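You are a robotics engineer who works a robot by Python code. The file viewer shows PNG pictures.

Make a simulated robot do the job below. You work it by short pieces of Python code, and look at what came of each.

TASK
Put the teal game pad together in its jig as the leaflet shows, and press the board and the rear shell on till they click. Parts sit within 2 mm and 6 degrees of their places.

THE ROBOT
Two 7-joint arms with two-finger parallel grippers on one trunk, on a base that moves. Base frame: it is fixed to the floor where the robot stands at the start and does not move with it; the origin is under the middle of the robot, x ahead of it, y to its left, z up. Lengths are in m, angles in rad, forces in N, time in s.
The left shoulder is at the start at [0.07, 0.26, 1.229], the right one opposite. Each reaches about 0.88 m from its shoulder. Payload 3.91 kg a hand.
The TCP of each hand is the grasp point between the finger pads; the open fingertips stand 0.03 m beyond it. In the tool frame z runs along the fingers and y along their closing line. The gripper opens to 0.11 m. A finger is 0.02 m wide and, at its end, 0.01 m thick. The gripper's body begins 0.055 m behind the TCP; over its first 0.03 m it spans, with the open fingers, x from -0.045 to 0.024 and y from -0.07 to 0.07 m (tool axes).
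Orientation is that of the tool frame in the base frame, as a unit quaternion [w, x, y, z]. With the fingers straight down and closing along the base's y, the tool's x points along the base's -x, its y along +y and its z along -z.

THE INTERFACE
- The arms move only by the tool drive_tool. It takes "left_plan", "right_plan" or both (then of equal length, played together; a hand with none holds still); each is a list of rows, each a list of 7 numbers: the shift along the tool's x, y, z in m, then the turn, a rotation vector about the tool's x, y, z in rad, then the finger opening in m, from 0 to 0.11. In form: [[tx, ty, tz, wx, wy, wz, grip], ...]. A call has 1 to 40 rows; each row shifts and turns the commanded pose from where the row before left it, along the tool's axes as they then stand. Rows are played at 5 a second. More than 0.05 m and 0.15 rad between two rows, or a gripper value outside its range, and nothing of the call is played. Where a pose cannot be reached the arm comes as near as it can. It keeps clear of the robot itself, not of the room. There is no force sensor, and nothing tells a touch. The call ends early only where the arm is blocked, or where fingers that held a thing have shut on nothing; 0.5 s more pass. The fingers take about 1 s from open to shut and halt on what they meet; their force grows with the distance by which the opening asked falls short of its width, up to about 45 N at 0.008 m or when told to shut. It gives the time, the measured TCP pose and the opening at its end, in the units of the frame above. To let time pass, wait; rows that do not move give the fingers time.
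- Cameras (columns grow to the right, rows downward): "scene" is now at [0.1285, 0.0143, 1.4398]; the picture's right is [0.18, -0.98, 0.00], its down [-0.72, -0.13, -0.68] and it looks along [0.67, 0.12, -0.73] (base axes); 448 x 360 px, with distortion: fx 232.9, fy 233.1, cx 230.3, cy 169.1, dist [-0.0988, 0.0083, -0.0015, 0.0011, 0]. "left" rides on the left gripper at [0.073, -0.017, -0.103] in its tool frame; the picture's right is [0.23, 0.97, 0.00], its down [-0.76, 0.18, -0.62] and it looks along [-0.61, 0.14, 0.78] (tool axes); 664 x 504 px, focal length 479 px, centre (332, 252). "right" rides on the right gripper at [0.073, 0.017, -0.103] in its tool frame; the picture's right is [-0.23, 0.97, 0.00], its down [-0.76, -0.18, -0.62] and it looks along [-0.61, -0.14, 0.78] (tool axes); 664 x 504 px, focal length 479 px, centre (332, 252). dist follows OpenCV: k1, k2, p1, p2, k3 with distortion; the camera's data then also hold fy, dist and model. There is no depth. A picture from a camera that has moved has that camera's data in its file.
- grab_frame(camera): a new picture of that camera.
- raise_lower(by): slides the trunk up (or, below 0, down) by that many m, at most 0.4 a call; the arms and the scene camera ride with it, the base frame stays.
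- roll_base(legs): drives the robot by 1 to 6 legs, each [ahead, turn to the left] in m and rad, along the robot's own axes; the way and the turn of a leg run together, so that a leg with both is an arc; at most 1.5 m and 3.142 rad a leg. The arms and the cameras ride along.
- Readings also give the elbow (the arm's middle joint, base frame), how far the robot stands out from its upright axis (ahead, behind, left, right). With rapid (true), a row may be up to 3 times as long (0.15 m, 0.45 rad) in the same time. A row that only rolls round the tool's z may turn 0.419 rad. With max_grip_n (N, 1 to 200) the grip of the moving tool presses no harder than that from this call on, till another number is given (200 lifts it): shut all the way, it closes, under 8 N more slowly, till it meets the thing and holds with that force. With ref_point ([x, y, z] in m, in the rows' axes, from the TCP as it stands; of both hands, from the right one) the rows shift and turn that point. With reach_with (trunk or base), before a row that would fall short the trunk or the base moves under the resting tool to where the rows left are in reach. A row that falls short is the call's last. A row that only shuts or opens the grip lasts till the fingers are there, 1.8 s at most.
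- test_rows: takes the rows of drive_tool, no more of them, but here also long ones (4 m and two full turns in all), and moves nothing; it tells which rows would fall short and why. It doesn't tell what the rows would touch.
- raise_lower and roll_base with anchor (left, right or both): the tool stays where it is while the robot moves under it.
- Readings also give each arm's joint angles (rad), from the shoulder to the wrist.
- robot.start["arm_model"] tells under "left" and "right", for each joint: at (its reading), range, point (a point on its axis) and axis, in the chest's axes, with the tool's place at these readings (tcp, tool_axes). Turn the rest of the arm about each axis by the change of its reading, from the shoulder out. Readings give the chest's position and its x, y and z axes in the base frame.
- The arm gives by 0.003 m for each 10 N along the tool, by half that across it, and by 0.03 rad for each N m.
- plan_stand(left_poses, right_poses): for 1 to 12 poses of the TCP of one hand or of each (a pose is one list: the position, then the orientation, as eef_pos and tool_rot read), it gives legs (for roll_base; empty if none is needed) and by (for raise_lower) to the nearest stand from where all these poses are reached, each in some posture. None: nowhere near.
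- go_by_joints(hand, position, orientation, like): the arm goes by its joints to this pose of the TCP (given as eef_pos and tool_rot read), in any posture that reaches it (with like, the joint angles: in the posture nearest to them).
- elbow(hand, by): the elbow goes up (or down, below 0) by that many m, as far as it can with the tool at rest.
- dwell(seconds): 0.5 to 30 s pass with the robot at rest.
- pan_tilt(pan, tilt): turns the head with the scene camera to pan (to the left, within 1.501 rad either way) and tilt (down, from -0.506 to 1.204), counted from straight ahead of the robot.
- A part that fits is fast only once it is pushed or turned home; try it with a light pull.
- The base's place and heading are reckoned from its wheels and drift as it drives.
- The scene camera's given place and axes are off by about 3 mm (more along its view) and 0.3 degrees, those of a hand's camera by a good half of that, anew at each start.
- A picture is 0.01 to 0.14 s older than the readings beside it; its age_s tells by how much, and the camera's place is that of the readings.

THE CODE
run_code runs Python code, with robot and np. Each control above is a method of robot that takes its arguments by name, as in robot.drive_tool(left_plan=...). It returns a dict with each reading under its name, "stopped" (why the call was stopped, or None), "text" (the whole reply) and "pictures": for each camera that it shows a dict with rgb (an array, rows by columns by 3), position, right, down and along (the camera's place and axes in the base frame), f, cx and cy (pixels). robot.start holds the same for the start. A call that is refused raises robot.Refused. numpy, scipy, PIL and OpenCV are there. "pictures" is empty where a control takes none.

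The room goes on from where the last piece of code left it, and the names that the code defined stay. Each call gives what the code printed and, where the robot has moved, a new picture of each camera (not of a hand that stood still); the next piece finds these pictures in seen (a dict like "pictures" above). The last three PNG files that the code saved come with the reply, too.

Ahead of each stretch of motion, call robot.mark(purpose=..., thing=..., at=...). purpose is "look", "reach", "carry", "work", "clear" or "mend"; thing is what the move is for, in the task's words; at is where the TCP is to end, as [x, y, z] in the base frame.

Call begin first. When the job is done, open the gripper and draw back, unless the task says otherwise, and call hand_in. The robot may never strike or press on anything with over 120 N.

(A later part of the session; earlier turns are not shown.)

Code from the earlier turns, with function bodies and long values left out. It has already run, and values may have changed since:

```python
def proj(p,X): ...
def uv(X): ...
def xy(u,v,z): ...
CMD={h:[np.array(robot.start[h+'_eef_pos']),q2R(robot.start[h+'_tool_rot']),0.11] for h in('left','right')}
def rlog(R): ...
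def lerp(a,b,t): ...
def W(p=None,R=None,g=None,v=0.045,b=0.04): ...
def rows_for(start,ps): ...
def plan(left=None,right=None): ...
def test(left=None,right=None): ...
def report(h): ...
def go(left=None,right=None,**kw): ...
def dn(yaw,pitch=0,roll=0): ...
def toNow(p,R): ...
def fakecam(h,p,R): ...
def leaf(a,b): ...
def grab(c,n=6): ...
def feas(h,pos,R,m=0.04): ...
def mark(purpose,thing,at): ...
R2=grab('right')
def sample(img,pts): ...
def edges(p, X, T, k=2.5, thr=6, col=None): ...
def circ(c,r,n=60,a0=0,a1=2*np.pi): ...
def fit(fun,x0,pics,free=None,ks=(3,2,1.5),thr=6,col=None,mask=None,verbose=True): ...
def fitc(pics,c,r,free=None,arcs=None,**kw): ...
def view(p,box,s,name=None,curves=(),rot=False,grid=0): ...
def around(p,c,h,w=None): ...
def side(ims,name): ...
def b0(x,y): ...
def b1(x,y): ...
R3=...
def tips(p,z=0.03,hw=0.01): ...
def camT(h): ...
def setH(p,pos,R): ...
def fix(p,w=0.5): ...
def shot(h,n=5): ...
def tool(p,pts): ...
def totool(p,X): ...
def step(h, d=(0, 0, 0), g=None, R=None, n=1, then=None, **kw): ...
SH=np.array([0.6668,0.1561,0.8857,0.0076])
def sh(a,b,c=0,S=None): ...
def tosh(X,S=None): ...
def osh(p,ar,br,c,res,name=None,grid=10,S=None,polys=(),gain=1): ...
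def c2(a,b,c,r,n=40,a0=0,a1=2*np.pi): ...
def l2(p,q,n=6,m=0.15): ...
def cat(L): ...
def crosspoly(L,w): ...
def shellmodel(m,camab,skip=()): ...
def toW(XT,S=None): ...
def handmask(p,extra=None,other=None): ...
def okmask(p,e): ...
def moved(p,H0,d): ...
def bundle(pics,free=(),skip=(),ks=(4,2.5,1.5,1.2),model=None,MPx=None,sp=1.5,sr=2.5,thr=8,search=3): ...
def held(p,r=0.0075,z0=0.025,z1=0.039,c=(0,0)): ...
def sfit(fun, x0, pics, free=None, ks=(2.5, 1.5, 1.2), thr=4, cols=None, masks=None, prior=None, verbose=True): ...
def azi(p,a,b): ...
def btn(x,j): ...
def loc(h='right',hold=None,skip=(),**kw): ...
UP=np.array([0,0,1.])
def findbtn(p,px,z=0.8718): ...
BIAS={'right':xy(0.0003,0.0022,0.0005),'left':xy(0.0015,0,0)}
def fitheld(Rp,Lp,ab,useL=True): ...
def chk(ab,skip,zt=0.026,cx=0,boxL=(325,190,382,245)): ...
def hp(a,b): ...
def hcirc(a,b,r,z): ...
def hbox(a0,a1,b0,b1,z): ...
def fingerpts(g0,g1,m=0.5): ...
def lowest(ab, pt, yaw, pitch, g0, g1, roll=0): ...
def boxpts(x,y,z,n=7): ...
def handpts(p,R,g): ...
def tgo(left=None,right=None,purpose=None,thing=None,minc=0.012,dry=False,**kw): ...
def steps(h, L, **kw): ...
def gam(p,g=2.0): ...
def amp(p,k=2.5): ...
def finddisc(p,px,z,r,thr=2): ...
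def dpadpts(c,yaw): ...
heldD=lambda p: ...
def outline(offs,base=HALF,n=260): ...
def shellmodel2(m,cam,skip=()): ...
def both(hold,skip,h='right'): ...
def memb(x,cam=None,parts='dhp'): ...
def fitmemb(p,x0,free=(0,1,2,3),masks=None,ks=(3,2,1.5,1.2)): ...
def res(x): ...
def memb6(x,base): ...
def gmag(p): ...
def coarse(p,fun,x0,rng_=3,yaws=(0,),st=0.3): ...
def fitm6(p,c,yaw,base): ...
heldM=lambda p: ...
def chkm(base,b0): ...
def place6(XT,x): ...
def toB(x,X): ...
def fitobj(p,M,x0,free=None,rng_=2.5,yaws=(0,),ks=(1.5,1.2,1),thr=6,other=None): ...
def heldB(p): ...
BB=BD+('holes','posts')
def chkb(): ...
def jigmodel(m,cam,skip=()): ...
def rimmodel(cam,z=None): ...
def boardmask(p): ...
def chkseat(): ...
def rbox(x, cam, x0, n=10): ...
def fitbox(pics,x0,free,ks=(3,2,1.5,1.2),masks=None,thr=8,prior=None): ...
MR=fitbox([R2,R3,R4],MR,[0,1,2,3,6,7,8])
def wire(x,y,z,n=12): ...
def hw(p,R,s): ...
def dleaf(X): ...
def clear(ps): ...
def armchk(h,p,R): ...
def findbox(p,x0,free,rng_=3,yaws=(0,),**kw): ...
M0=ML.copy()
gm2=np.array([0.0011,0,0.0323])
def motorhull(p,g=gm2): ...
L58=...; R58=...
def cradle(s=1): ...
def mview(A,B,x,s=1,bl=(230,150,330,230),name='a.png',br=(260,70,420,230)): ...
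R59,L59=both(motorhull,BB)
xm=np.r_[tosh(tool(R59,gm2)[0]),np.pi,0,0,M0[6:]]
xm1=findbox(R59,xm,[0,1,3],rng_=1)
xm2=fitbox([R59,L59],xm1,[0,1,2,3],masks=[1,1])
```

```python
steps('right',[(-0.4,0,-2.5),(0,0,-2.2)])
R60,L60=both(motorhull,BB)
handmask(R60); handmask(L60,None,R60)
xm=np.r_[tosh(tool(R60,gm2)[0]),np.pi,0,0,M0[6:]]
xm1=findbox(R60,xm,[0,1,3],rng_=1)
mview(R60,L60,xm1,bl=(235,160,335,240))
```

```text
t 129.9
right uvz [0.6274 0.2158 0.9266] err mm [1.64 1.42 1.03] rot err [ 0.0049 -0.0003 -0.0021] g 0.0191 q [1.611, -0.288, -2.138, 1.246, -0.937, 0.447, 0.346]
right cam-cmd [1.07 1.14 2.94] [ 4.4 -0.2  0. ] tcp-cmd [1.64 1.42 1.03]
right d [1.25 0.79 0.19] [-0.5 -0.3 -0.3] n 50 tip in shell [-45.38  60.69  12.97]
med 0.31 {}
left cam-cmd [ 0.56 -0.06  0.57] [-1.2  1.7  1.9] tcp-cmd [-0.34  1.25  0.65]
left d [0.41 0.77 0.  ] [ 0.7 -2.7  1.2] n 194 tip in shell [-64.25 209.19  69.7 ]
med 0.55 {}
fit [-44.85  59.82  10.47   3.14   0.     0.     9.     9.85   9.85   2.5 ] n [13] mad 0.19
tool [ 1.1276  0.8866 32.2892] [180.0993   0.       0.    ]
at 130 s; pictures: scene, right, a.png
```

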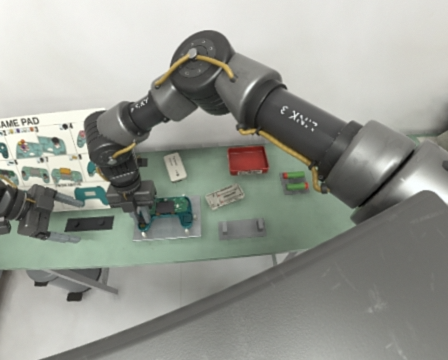

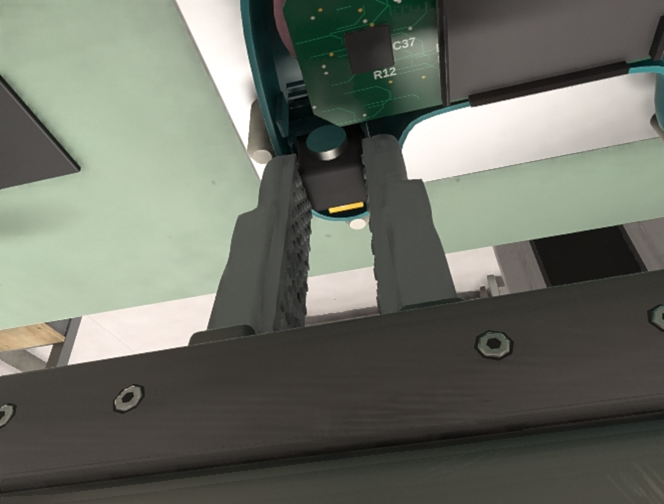

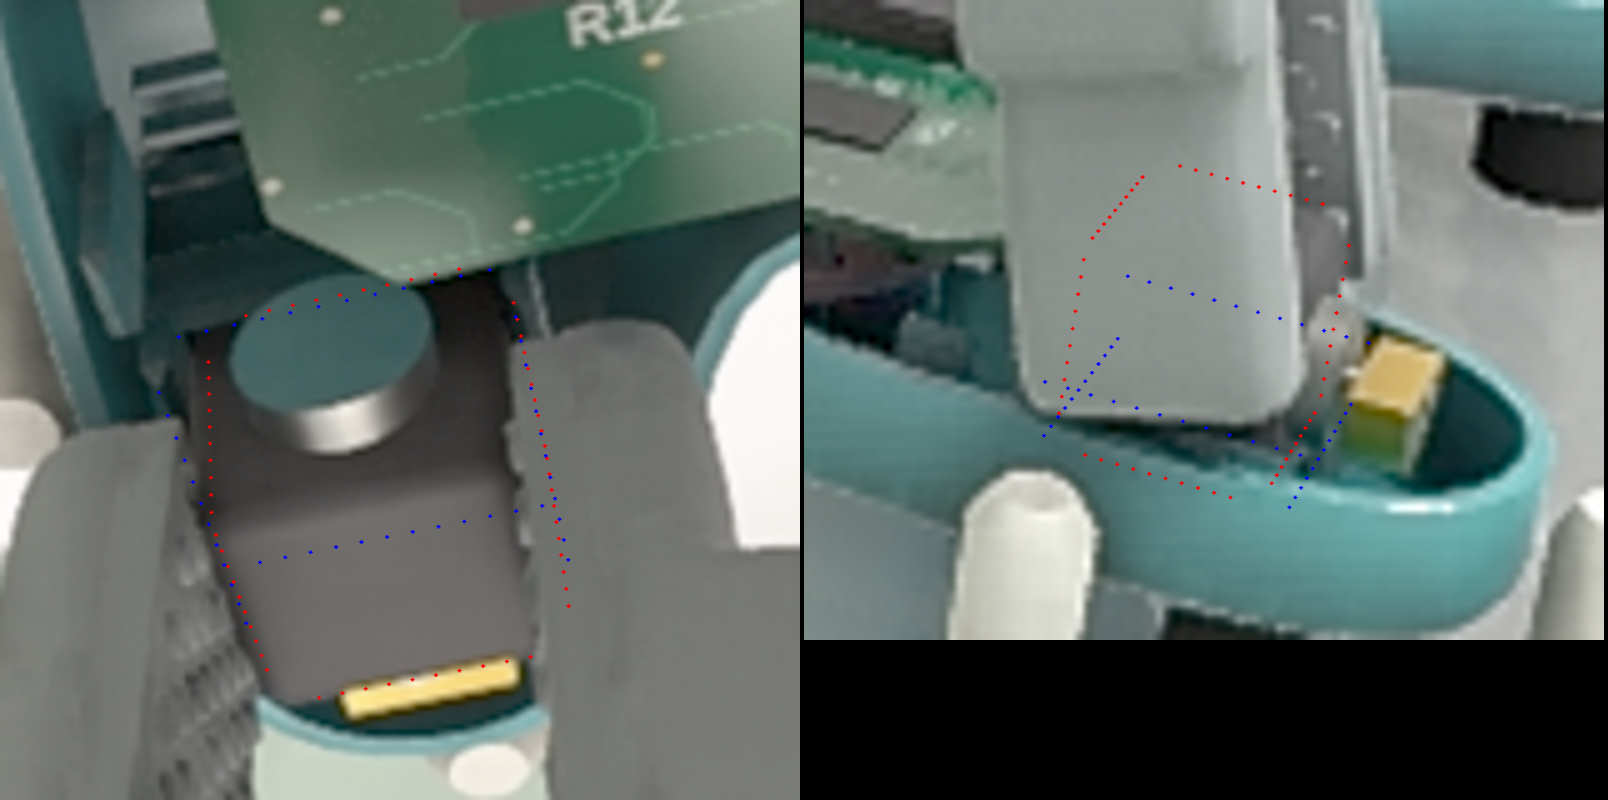

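```python
mark('clear','motor',CMD['right'][0]+xy(0,0,0.022))
steps('right',[(0,0,0,0.028),(0,0,8,0.028),(0,0,14,0.032)])
R61,L61=both(None,BB)
handmask(R61); handmask(L61,None,R61)
xm=np.r_[-46,61,10.1,np.pi,0,0,M0[6:]]
xm1=findbox(R61,xm,[0,1,3],rng_=1)
xm2=fitbox([R61,L61],xm1,[0,1,2,3],masks=[1,1],ks=(1.5,1.2,1.2))
mview(R61,L61,xm,bl=(235,160,335,240),br=(260,40,420,200))
```

```text
t 131.5
right uvz [0.6263 0.2148 0.9491] err mm [0.5  0.45 1.53] rot err [ 0.0049 -0.0003 -0.0021] g 0.0319 q [1.655, -0.272, -2.103, 1.286, -0.962, 0.459, 0.361]
right cam-cmd [1.22 1.18 3.29] [ 6.3 -1.1  0.1] tcp-cmd [0.5  0.45 1.53]
right d [ 0.69  0.7  -0.31] [ 1.5 -1.2 -0.4] n 131 tip in shell [-46.41  60.23  34.89]
med 0.34 {}
left cam-cmd [ 0.65 -0.08  0.46] [-1.2  1.9  1.9] tcp-cmd [-0.24  1.23  0.55]
left d [0.51 1.07 0.08] [ 0.6 -2.3  1.1] n 230 tip in shell [-64.06 209.47  69.68]
med 0.5 {}
fit [-45.59  59.84  10.1    3.14   0.     0.     9.     9.85   9.85   2.5 ] n [36] mad 0.11
tool [ 6.8785  0.5628 53.8278] [180.0938   0.       0.    ]
fit [-45.67  59.84  10.02   3.14   0.     0.     9.     9.85   9.85   2.5 ] n [36, 15] mad 0.18
at 131 s; pictures: scene, right, a.png
```

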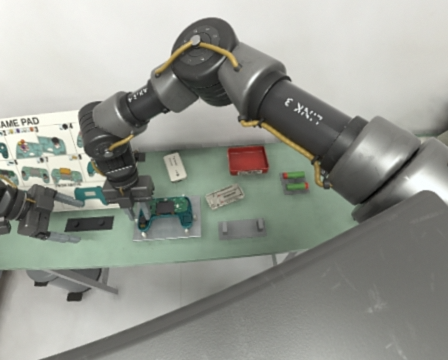

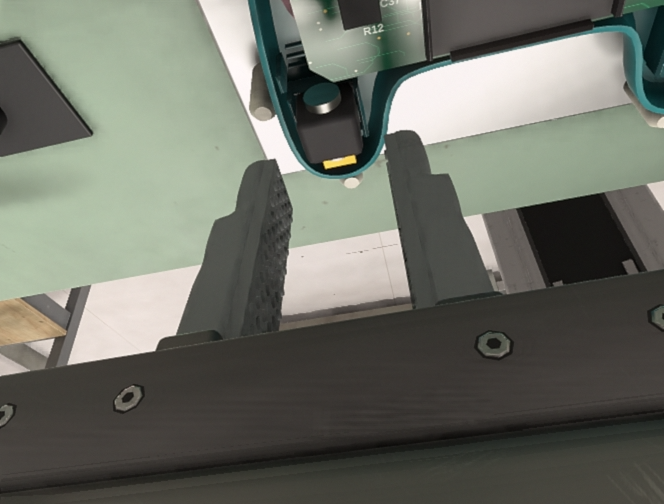

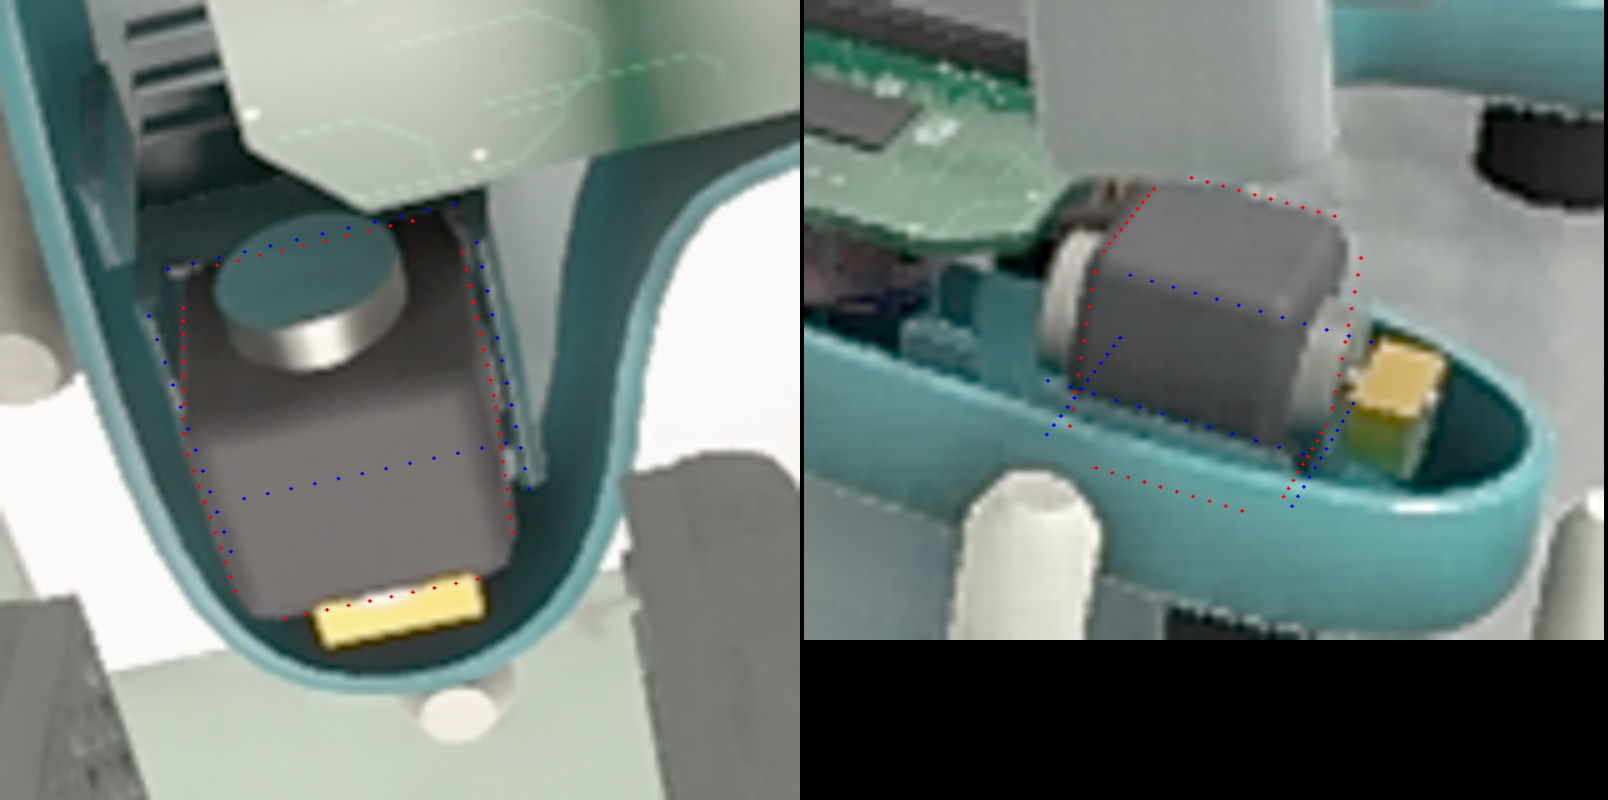

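```python
gm3=np.array([0,0,0.0305])
Rr=dn(MR[3]+2*np.pi+SH[3],0)
pm=sh(MR[0],MR[1],-16.2)-Rr@gm3-BIAS['right']
print(uv(pm))
p0,R0_,g0=CMD['right']
wps=[W(p0+xy(0.005,-0.03,0.022),R0_,0.034,b=0.03),W(xy(0.67,-0.2,0.965),dn(np.radians(228),0.08),0.036,b=0.12),W(pm+xy(0.005,0.012,0.04),Rr,0.036,b=0.02),W(pm+UP*0.02,Rr,0.036,v=0.018)]
tgo(None,wps,dry=True)
ps,pl=plan(None,wps)
side([view(R2,(0,0,664,504),1.2),view(R3,(0,0,664,504),1.2)],'a.png')
```

```text
[ 0.5897 -0.4119  0.8995]
right wall 0.134 leaflet 0.069 other leaflet 0.338 table 0.030
NOT MOVED: 18 every row is in reach
at 131 s; pictures: scene, a.png
```

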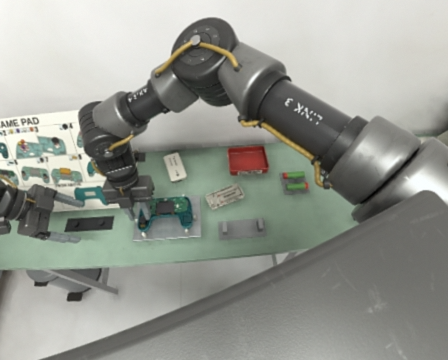

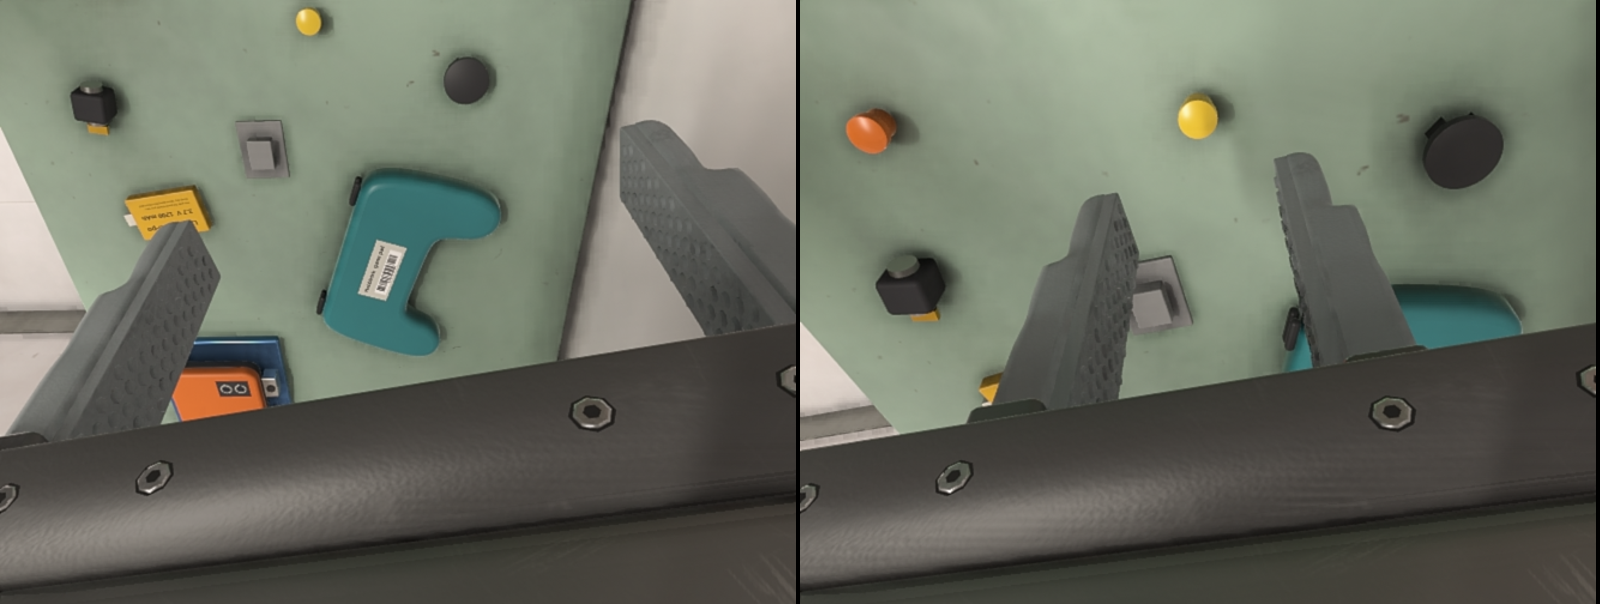

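```python
r=tgo(None,wps,'reach','motor')
if r:
    R62=shot('right'); handmask(R62)
    x0=np.r_[MR[0],MR[1],-16.2,MR[3],0,0,M0[6:]]
    XM3=findbox(R62,x0,[0,1,3],rng_=5,yaws=(-0.05,0,0.05))
    view(R62,(230,40,450,220),4,'a.png',curves=[toW(rbox(XM3,tosh(R62['position']),XM3))])
```

```text
right wall 0.134 leaflet 0.069 other leaflet 0.338 table 0.030
t 135.5 rows 18
right uvz [ 0.5892 -0.4108  0.9191] err mm [-0.49  1.13 -0.4 ] rot err [ 0.0028 -0.0006 -0.0001] g 0.035 q [1.691, 1.655, -2.243, 2.33, -1.154, -0.375, -2.056]
right cam-cmd [-0.13 -0.1   1.04] [ 2.1 -0.6  1. ] tcp-cmd [-0.49  1.13 -0.4 ]
fit [ -81.63 -566.03  -16.2    -1.76    0.      0.      9.      9.85    9.85    2.5 ] n [43] mad 0.11
tool [ 0.775  -0.0745 50.3202] [-100.6761    0.        0.    ]
at 136 s; pictures: scene, right, a.png
```

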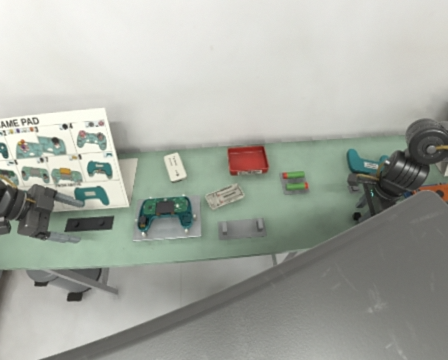

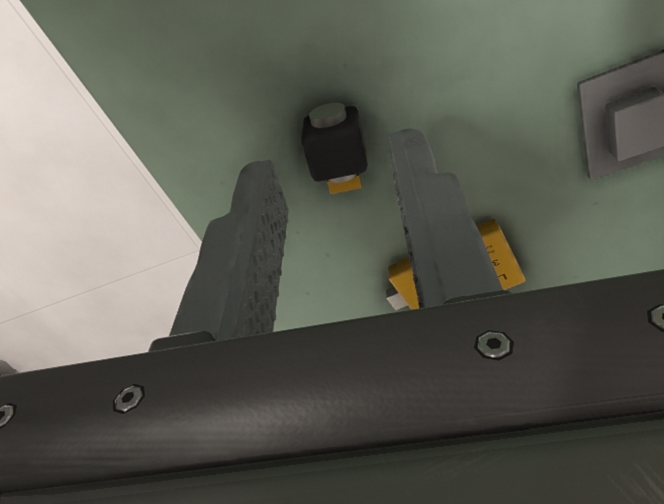

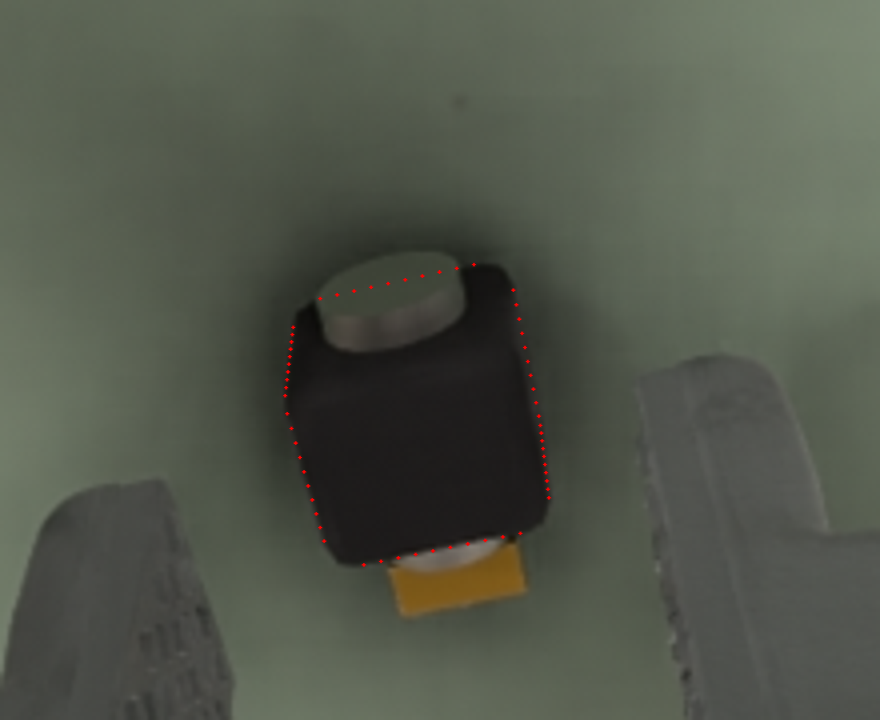

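```python
d=sh(*XM3[:3])-tool(R62,[0.0003,0,0.0305])[0]; print(uv(d))
mark('reach','motor',CMD['right'][0]+d)
step('right',uv(d),g=0.03,n=2,then=0.0,max_grip_n=20)
R63=shot('right'); handmask(R63)
XM4=findbox(R63,XM3,[0,1,3],rng_=2)
view(R63,(230,60,450,240),4,'a.png',curves=[toW(rbox(XM4,tosh(R63['position']),XM4))])
```

```text
[ 0.      0.0005 -0.0198]
t 137.3
right uvz [ 0.5902 -0.411   0.8991] err mm [ 0.46  0.38 -0.58] rot err [ 0.0017  0.0011 -0.0001] g 0.0194 q [1.641, 1.614, -2.297, 2.283, -1.045, -0.41, -2.096]
right cam-cmd [1.05 0.43 0.57] [2.6 1.  2.5] tcp-cmd [ 0.46  0.38 -0.58]
fit [ -80.47 -565.99  -16.2    -1.75    0.      0.      9.      9.85    9.85    2.5 ] n [11] mad 0.07
tool [ 0.4818  0.1086 30.1741] [-100.2785    0.        0.    ]
at 137 s; pictures: scene, right, a.png
```

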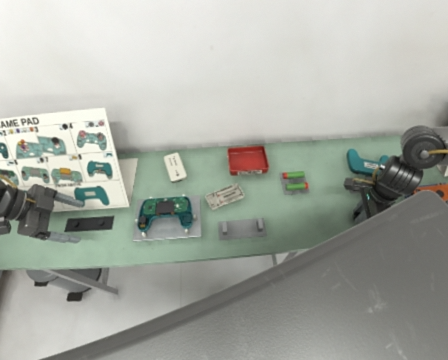

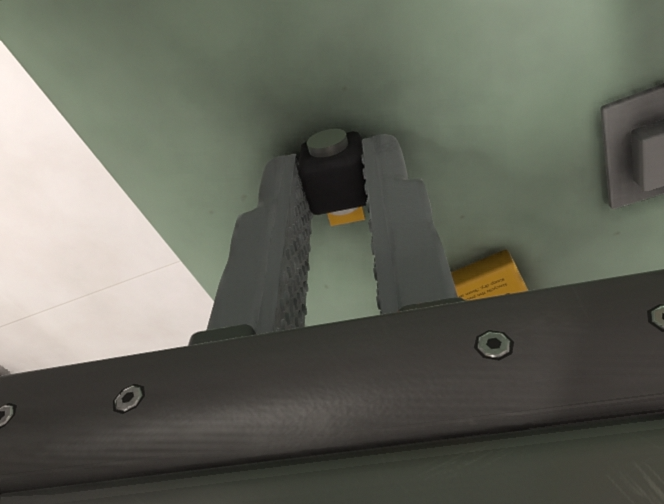

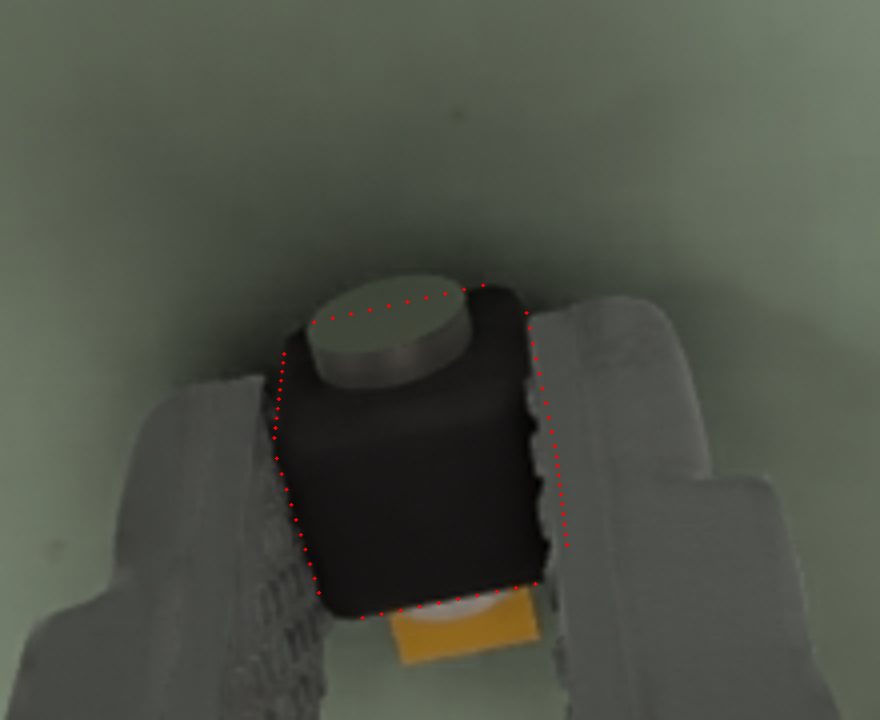

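```python
p0,R0_,g0=CMD['right']
gm3=np.array([0.0005,0,0.0302])
Rm2=dn(np.pi+SH[3],0)
tg=sh(-46,-61,25)-Rm2@gm3-BIAS['right']
wps=[W(p0+xy(0.003,0.006,0.04),R0_,0.0,b=0.025),W(xy(0.67,-0.2,0.965),dn(np.radians(226),0.0),0.0,b=0.12),W(tg+xy(0.002,-0.012,0.024),Rm2,0.0,b=0.02),W(tg,Rm2,0.0,v=0.015)]
r=tgo(None,wps,'carry','motor')
if r:
    R64,L64=both(lambda p:motorhull(p,gm3),BB)
    handmask(R64); handmask(L64,None,R64)
    xm=np.r_[tosh(tool(R64,gm3)[0]),np.pi,0,0,M0[6:]]; print(xm)
    xm1=findbox(R64,xm,[0,1,3],rng_=0.6)
    c=proj(L64,sh(-46,-61,15)); print(c)
    mview(R64,L64,xm,s=-1,bl=(c[0]-35,c[1]-30,c[0]+35,c[1]+30))
```

```text
right wall 0.152 leaflet 0.156 other leaflet 0.341 table 0.026
t 141.0 rows 16
right uvz [0.6217 0.0944 0.9408] err mm [1.28 1.87 0.4 ] rot err [ 0.006  -0.0006 -0.001 ] g 0.0194 q [1.574, 0.016, -1.932, 1.864, -1.218, -0.101, 0.567]
right cam-cmd [2.06 0.82 1.94] [ 5.1 -0.6  1.6] tcp-cmd [1.28 1.87 0.4 ]
right d [-0.22  1.16 -0.3 ] [-0.6  0.5  0.5] n 106 tip in shell [-45.34 -60.55  25.58]
med 0.33 {}
left cam-cmd [-0.02  0.34  0.61] [-2.3  1.3  2.1] tcp-cmd [-1.1   0.6   0.05]
left d [1.01 1.12 0.29] [ 1.1 -0.6  1.2] n 230 tip in shell [-64.34 209.43  69.69]
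med 0.35 {}
[-44.8363 -60.5532  25.3761   3.1416   0.       0.       9.       9.85     9.85     2.5   ]
fit [-44.84 -60.66  25.38   3.16   0.     0.     9.     9.85   9.85   2.5 ] n [12] mad 0.15
tool [ 0.4971  0.1024 30.1995] [181.238   0.      0.   ]
[244.3289 256.7132]
at 141 s; pictures: scene, right, a.png
```

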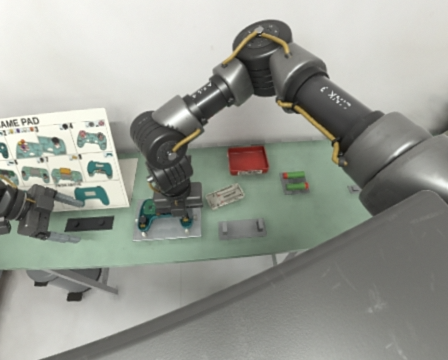

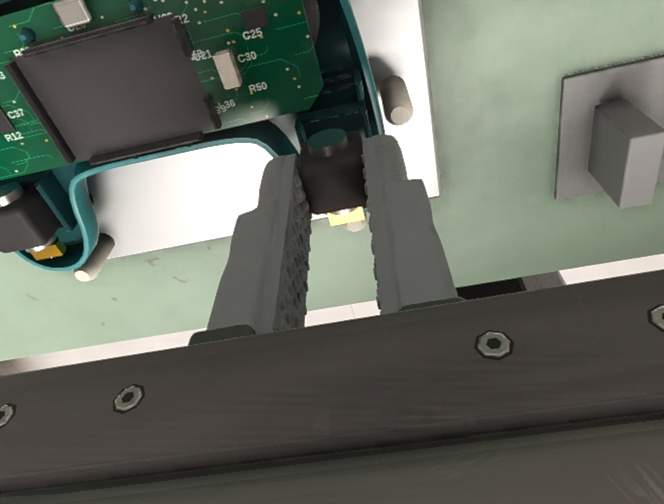

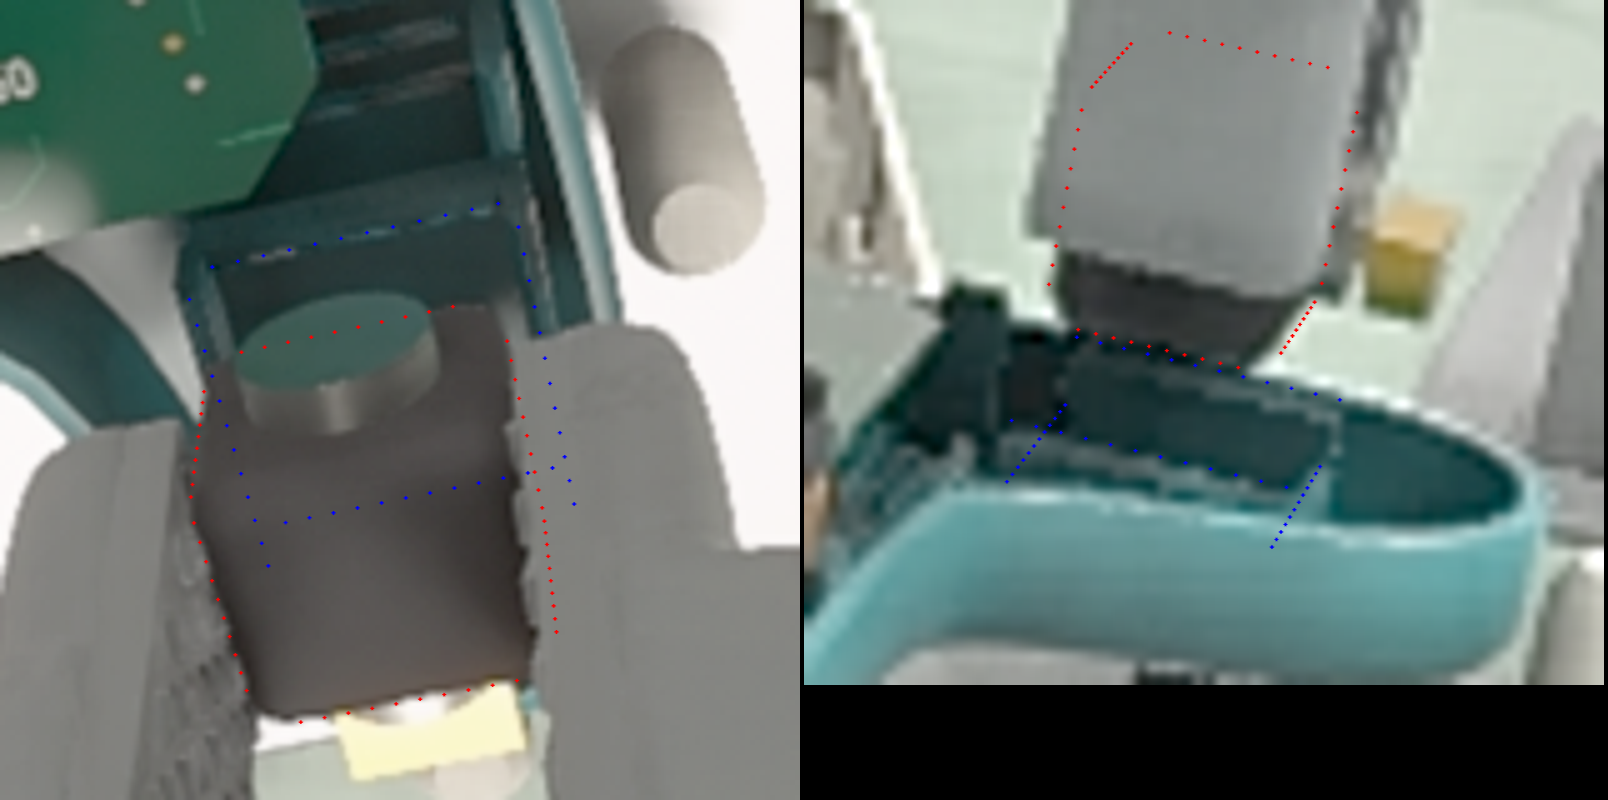

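```python
mark('carry','motor',CMD['right'][0]+xy(-0.0013,-0.0003,-0.015))
steps('right',[(-1.3,-0.3,-4),(0,0,-4),(0,0,-3.2)])
R65,L65=both(lambda p:motorhull(p,gm3),BB)
handmask(R65); handmask(L65,None,R65)
xm=np.r_[tosh(tool(R65,gm3)[0]),np.pi,0,0,M0[6:]]; print(xm)
mview(R65,L65,xm,s=-1,bl=(c[0]-35,c[1]-30,c[0]+35,c[1]+30))
```

```text
t 141.9
right uvz [0.6216 0.0941 0.9305] err mm [2.42 1.9  1.3 ] rot err [ 0.006  -0.0006  0.001 ] g 0.0194 q [1.553, 0.01, -1.944, 1.847, -1.21, -0.119, 0.553]
right cam-cmd [0.93 1.85 2.44] [6.7 0.3 2.4] tcp-cmd [2.42 1.9  1.3 ]
right d [-0.35  0.95 -0.5 ] [-0.4  0.9  0.1] n 100 tip in shell [-46.79 -60.49  14.87]
med 0.36 {}
left cam-cmd [0.13 0.11 0.68] [-2.1  1.3  2.1] tcp-cmd [-0.93  0.46  0.15]
left d [0.89 1.51 0.44] [ 0.5 -1.   0.5] n 207 tip in shell [-64.3  209.62  69.94]
med 0.36 {}
[-46.2912 -60.4889  14.6684   3.1416   0.       0.       9.       9.85     9.85     2.5   ]
at 142 s; pictures: scene, right, a.png
```

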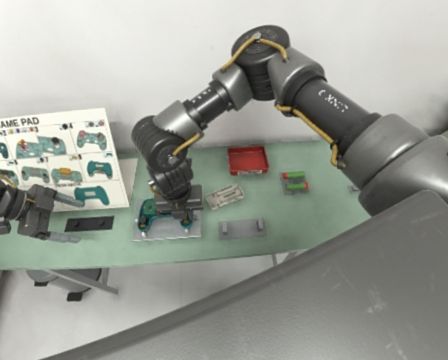

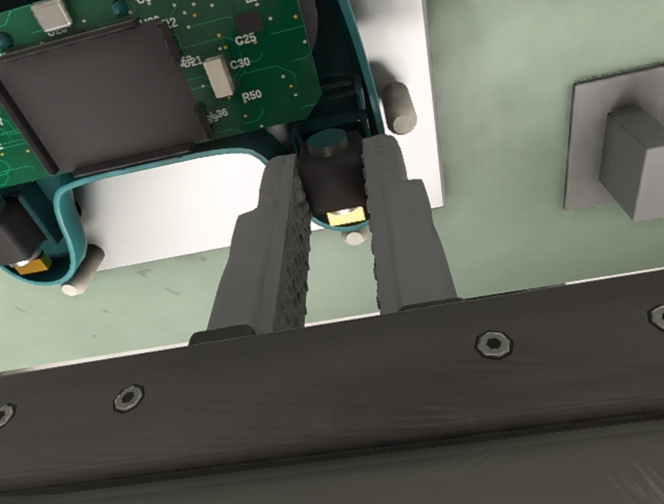

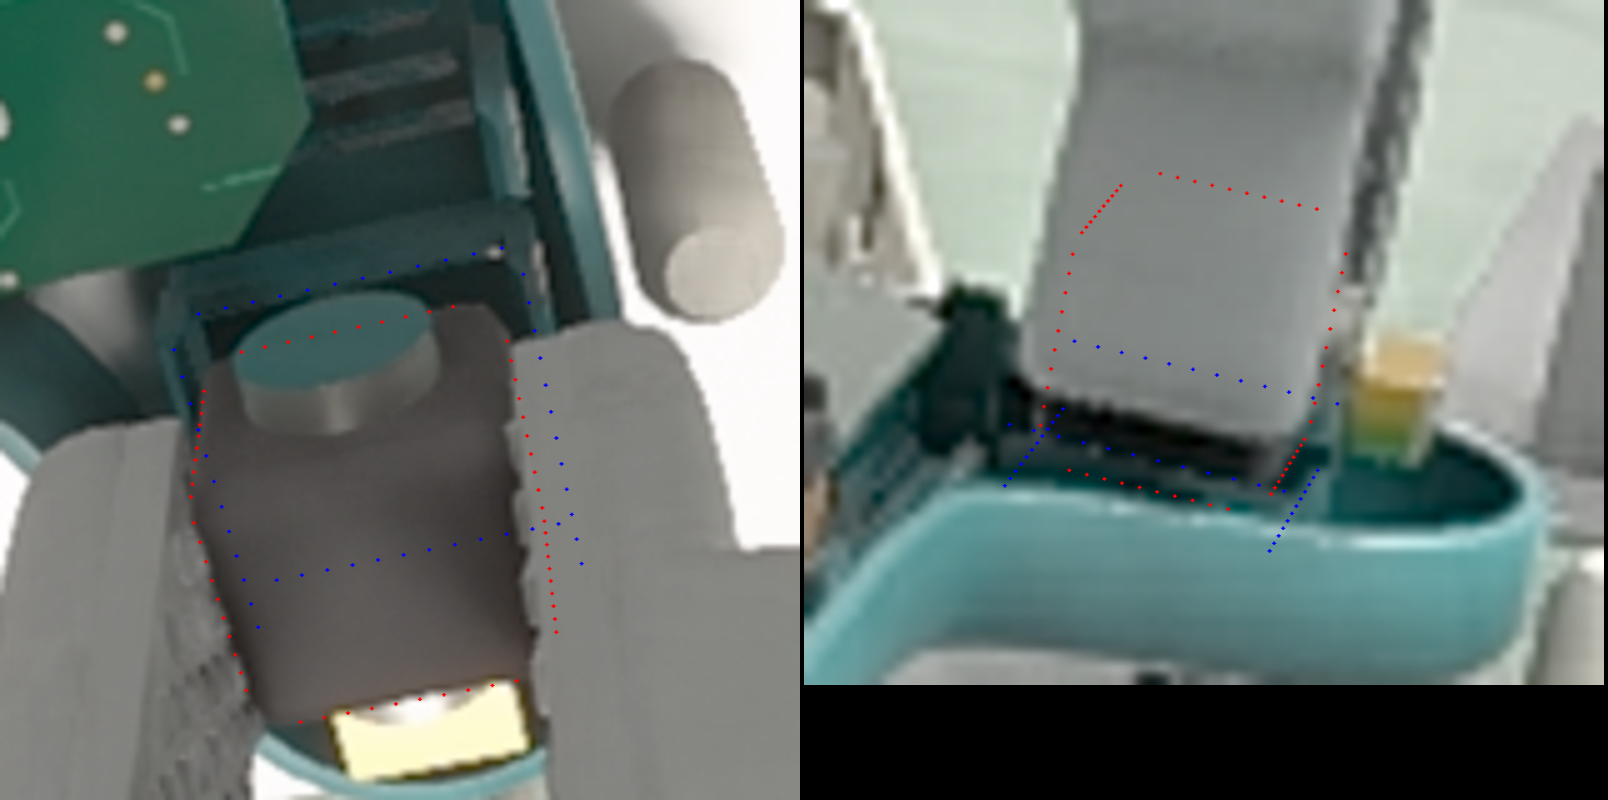

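```python
steps('right',[(0,-0.3,-2.4),(0,0,-2.0)])
R66=loc('right',lambda p:motorhull(p,gm3),skip=BB,model=shellmodel2)
xm=tosh(tool(R66,gm3)[0]); print(xm)
dd=np.abs(R66['rgb'][125:225,305:365].astype(float)-R65['rgb'][125:225,305:365]).mean(); print('diff',dd)
L66=shot('left'); setH(L66,*L65['H'])
mview(R66,L66,np.r_[xm,np.pi,0,0,M0[6:]],s=-1,bl=(c[0]-35,c[1]-30,c[0]+35,c[1]+30))
```

```text
t 142.7
right uvz [0.6199 0.0932 0.9263] err mm [0.77 1.24 1.5 ] rot err [ 0.006  -0.0006  0.001 ] g 0.0194 q [1.545, 0.012, -1.95, 1.841, -1.206, -0.127, 0.548]
right cam-cmd [1.49 2.21 3.97] [ 4.9 -1.5 -0.5] tcp-cmd [0.77 1.24 1.5 ]
right d [ 0.53  0.73 -1.06] [1.  0.3 0.7] n 105 tip in shell [-46.42 -61.15  10.78]
med 0.35 {}
[-45.9206 -61.1504  10.5759]
diff 5.594055555555555
left cam-cmd [0.14 0.21 0.68] [-2.1  1.3  2.1] tcp-cmd [-1.03  0.48  0.15]
at 143 s; pictures: scene, right, a.png
```

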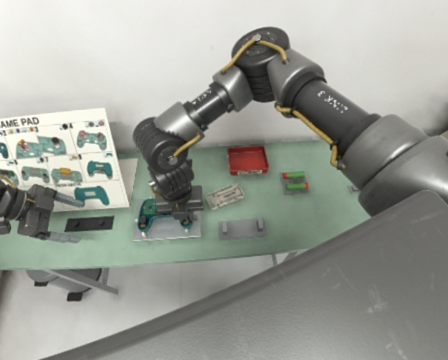

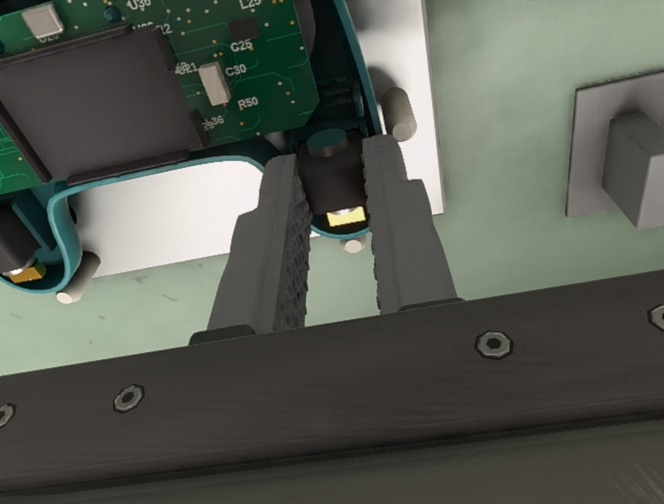

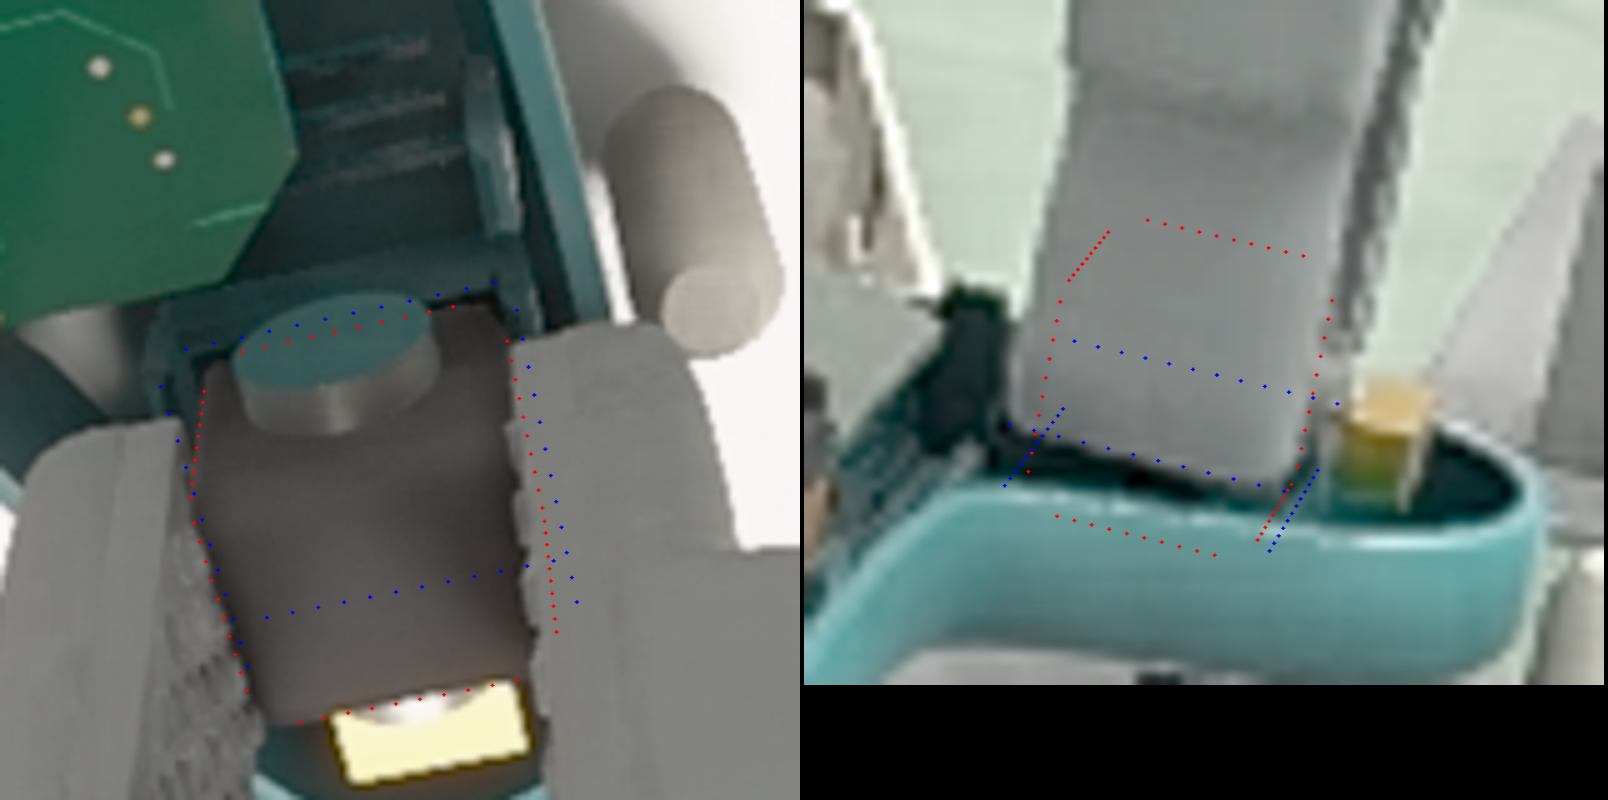

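```python
mark('clear','motor',CMD['right'][0]+xy(0,0,0.024))
steps('right',[(0,0,0,0.028),(0,0,9,0.028),(0,0,15,0.034)])
R67,L67=both(None,BB)
handmask(R67); handmask(L67,None,R67)
xm=np.r_[-46,-61,10.1,np.pi,0,0,M0[6:]]
xm1=findbox(R67,xm,[0,1,3],rng_=0.6)
xm2=fitbox([R67,L67],xm1,[0,1,2,3],masks=[1,1],ks=(1.5,1.2,1.2))
xl=np.r_[-45.7,61,10.1,np.pi,0,0,M0[6:]]
xl2=fitbox([R67,L67,R61],xl,[0,1,2,3,4,5],masks=[1,1,1],ks=(1.5,1.2,1.2))
mview(R67,L67,xm,s=-1,bl=(c[0]-35,c[1]-30,c[0]+35,c[1]+30),br=(260,40,420,200))
view(L67,(200,150,395,290),7,'b.png',rot=True)
```

```text
t 144.1
right uvz [0.6219 0.0944 0.9483] err mm [ 2.78  2.43 -0.5 ] rot err [ 0.006  -0.0006  0.001 ] g 0.034 q [1.587, 0.017, -1.915, 1.88, -1.232, -0.091, 0.579]
right cam-cmd [1.61 2.26 1.24] [ 5.  -0.6  0.9] tcp-cmd [ 2.78  2.43 -0.5 ]
right d [-1.03  0.16  0.28] [-0.2 -0.4  0.4] n 151 tip in shell [-46.9  -61.13  33.75]
med 0.35 {}
left cam-cmd [0.22 0.18 0.58] [-2.1  1.5  2. ] tcp-cmd [-0.83  0.44  0.05]
left d [0.85 0.95 0.38] [ 1.2 -1.1  1. ] n 243 tip in shell [-64.24 209.11  69.77]
med 0.35 {}
fit [-46.07 -60.61  10.1    3.15   0.     0.     9.     9.85   9.85   2.5 ] n [36] mad 0.29
tool [ 0.8049 -0.4017 53.6514] [180.4807   0.       0.    ]
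fit [-46.33 -60.52   9.65   3.16   0.     0.     9.     9.85   9.85   2.5 ] n [32, 31] mad 0.20
fit [-45.47  61.06  10.07   3.16  -0.02   0.02   9.     9.85   9.85   2.5 ] n [23, 37, 42] mad 0.25
at 144 s; pictures: scene, right, a.png, b.png
```

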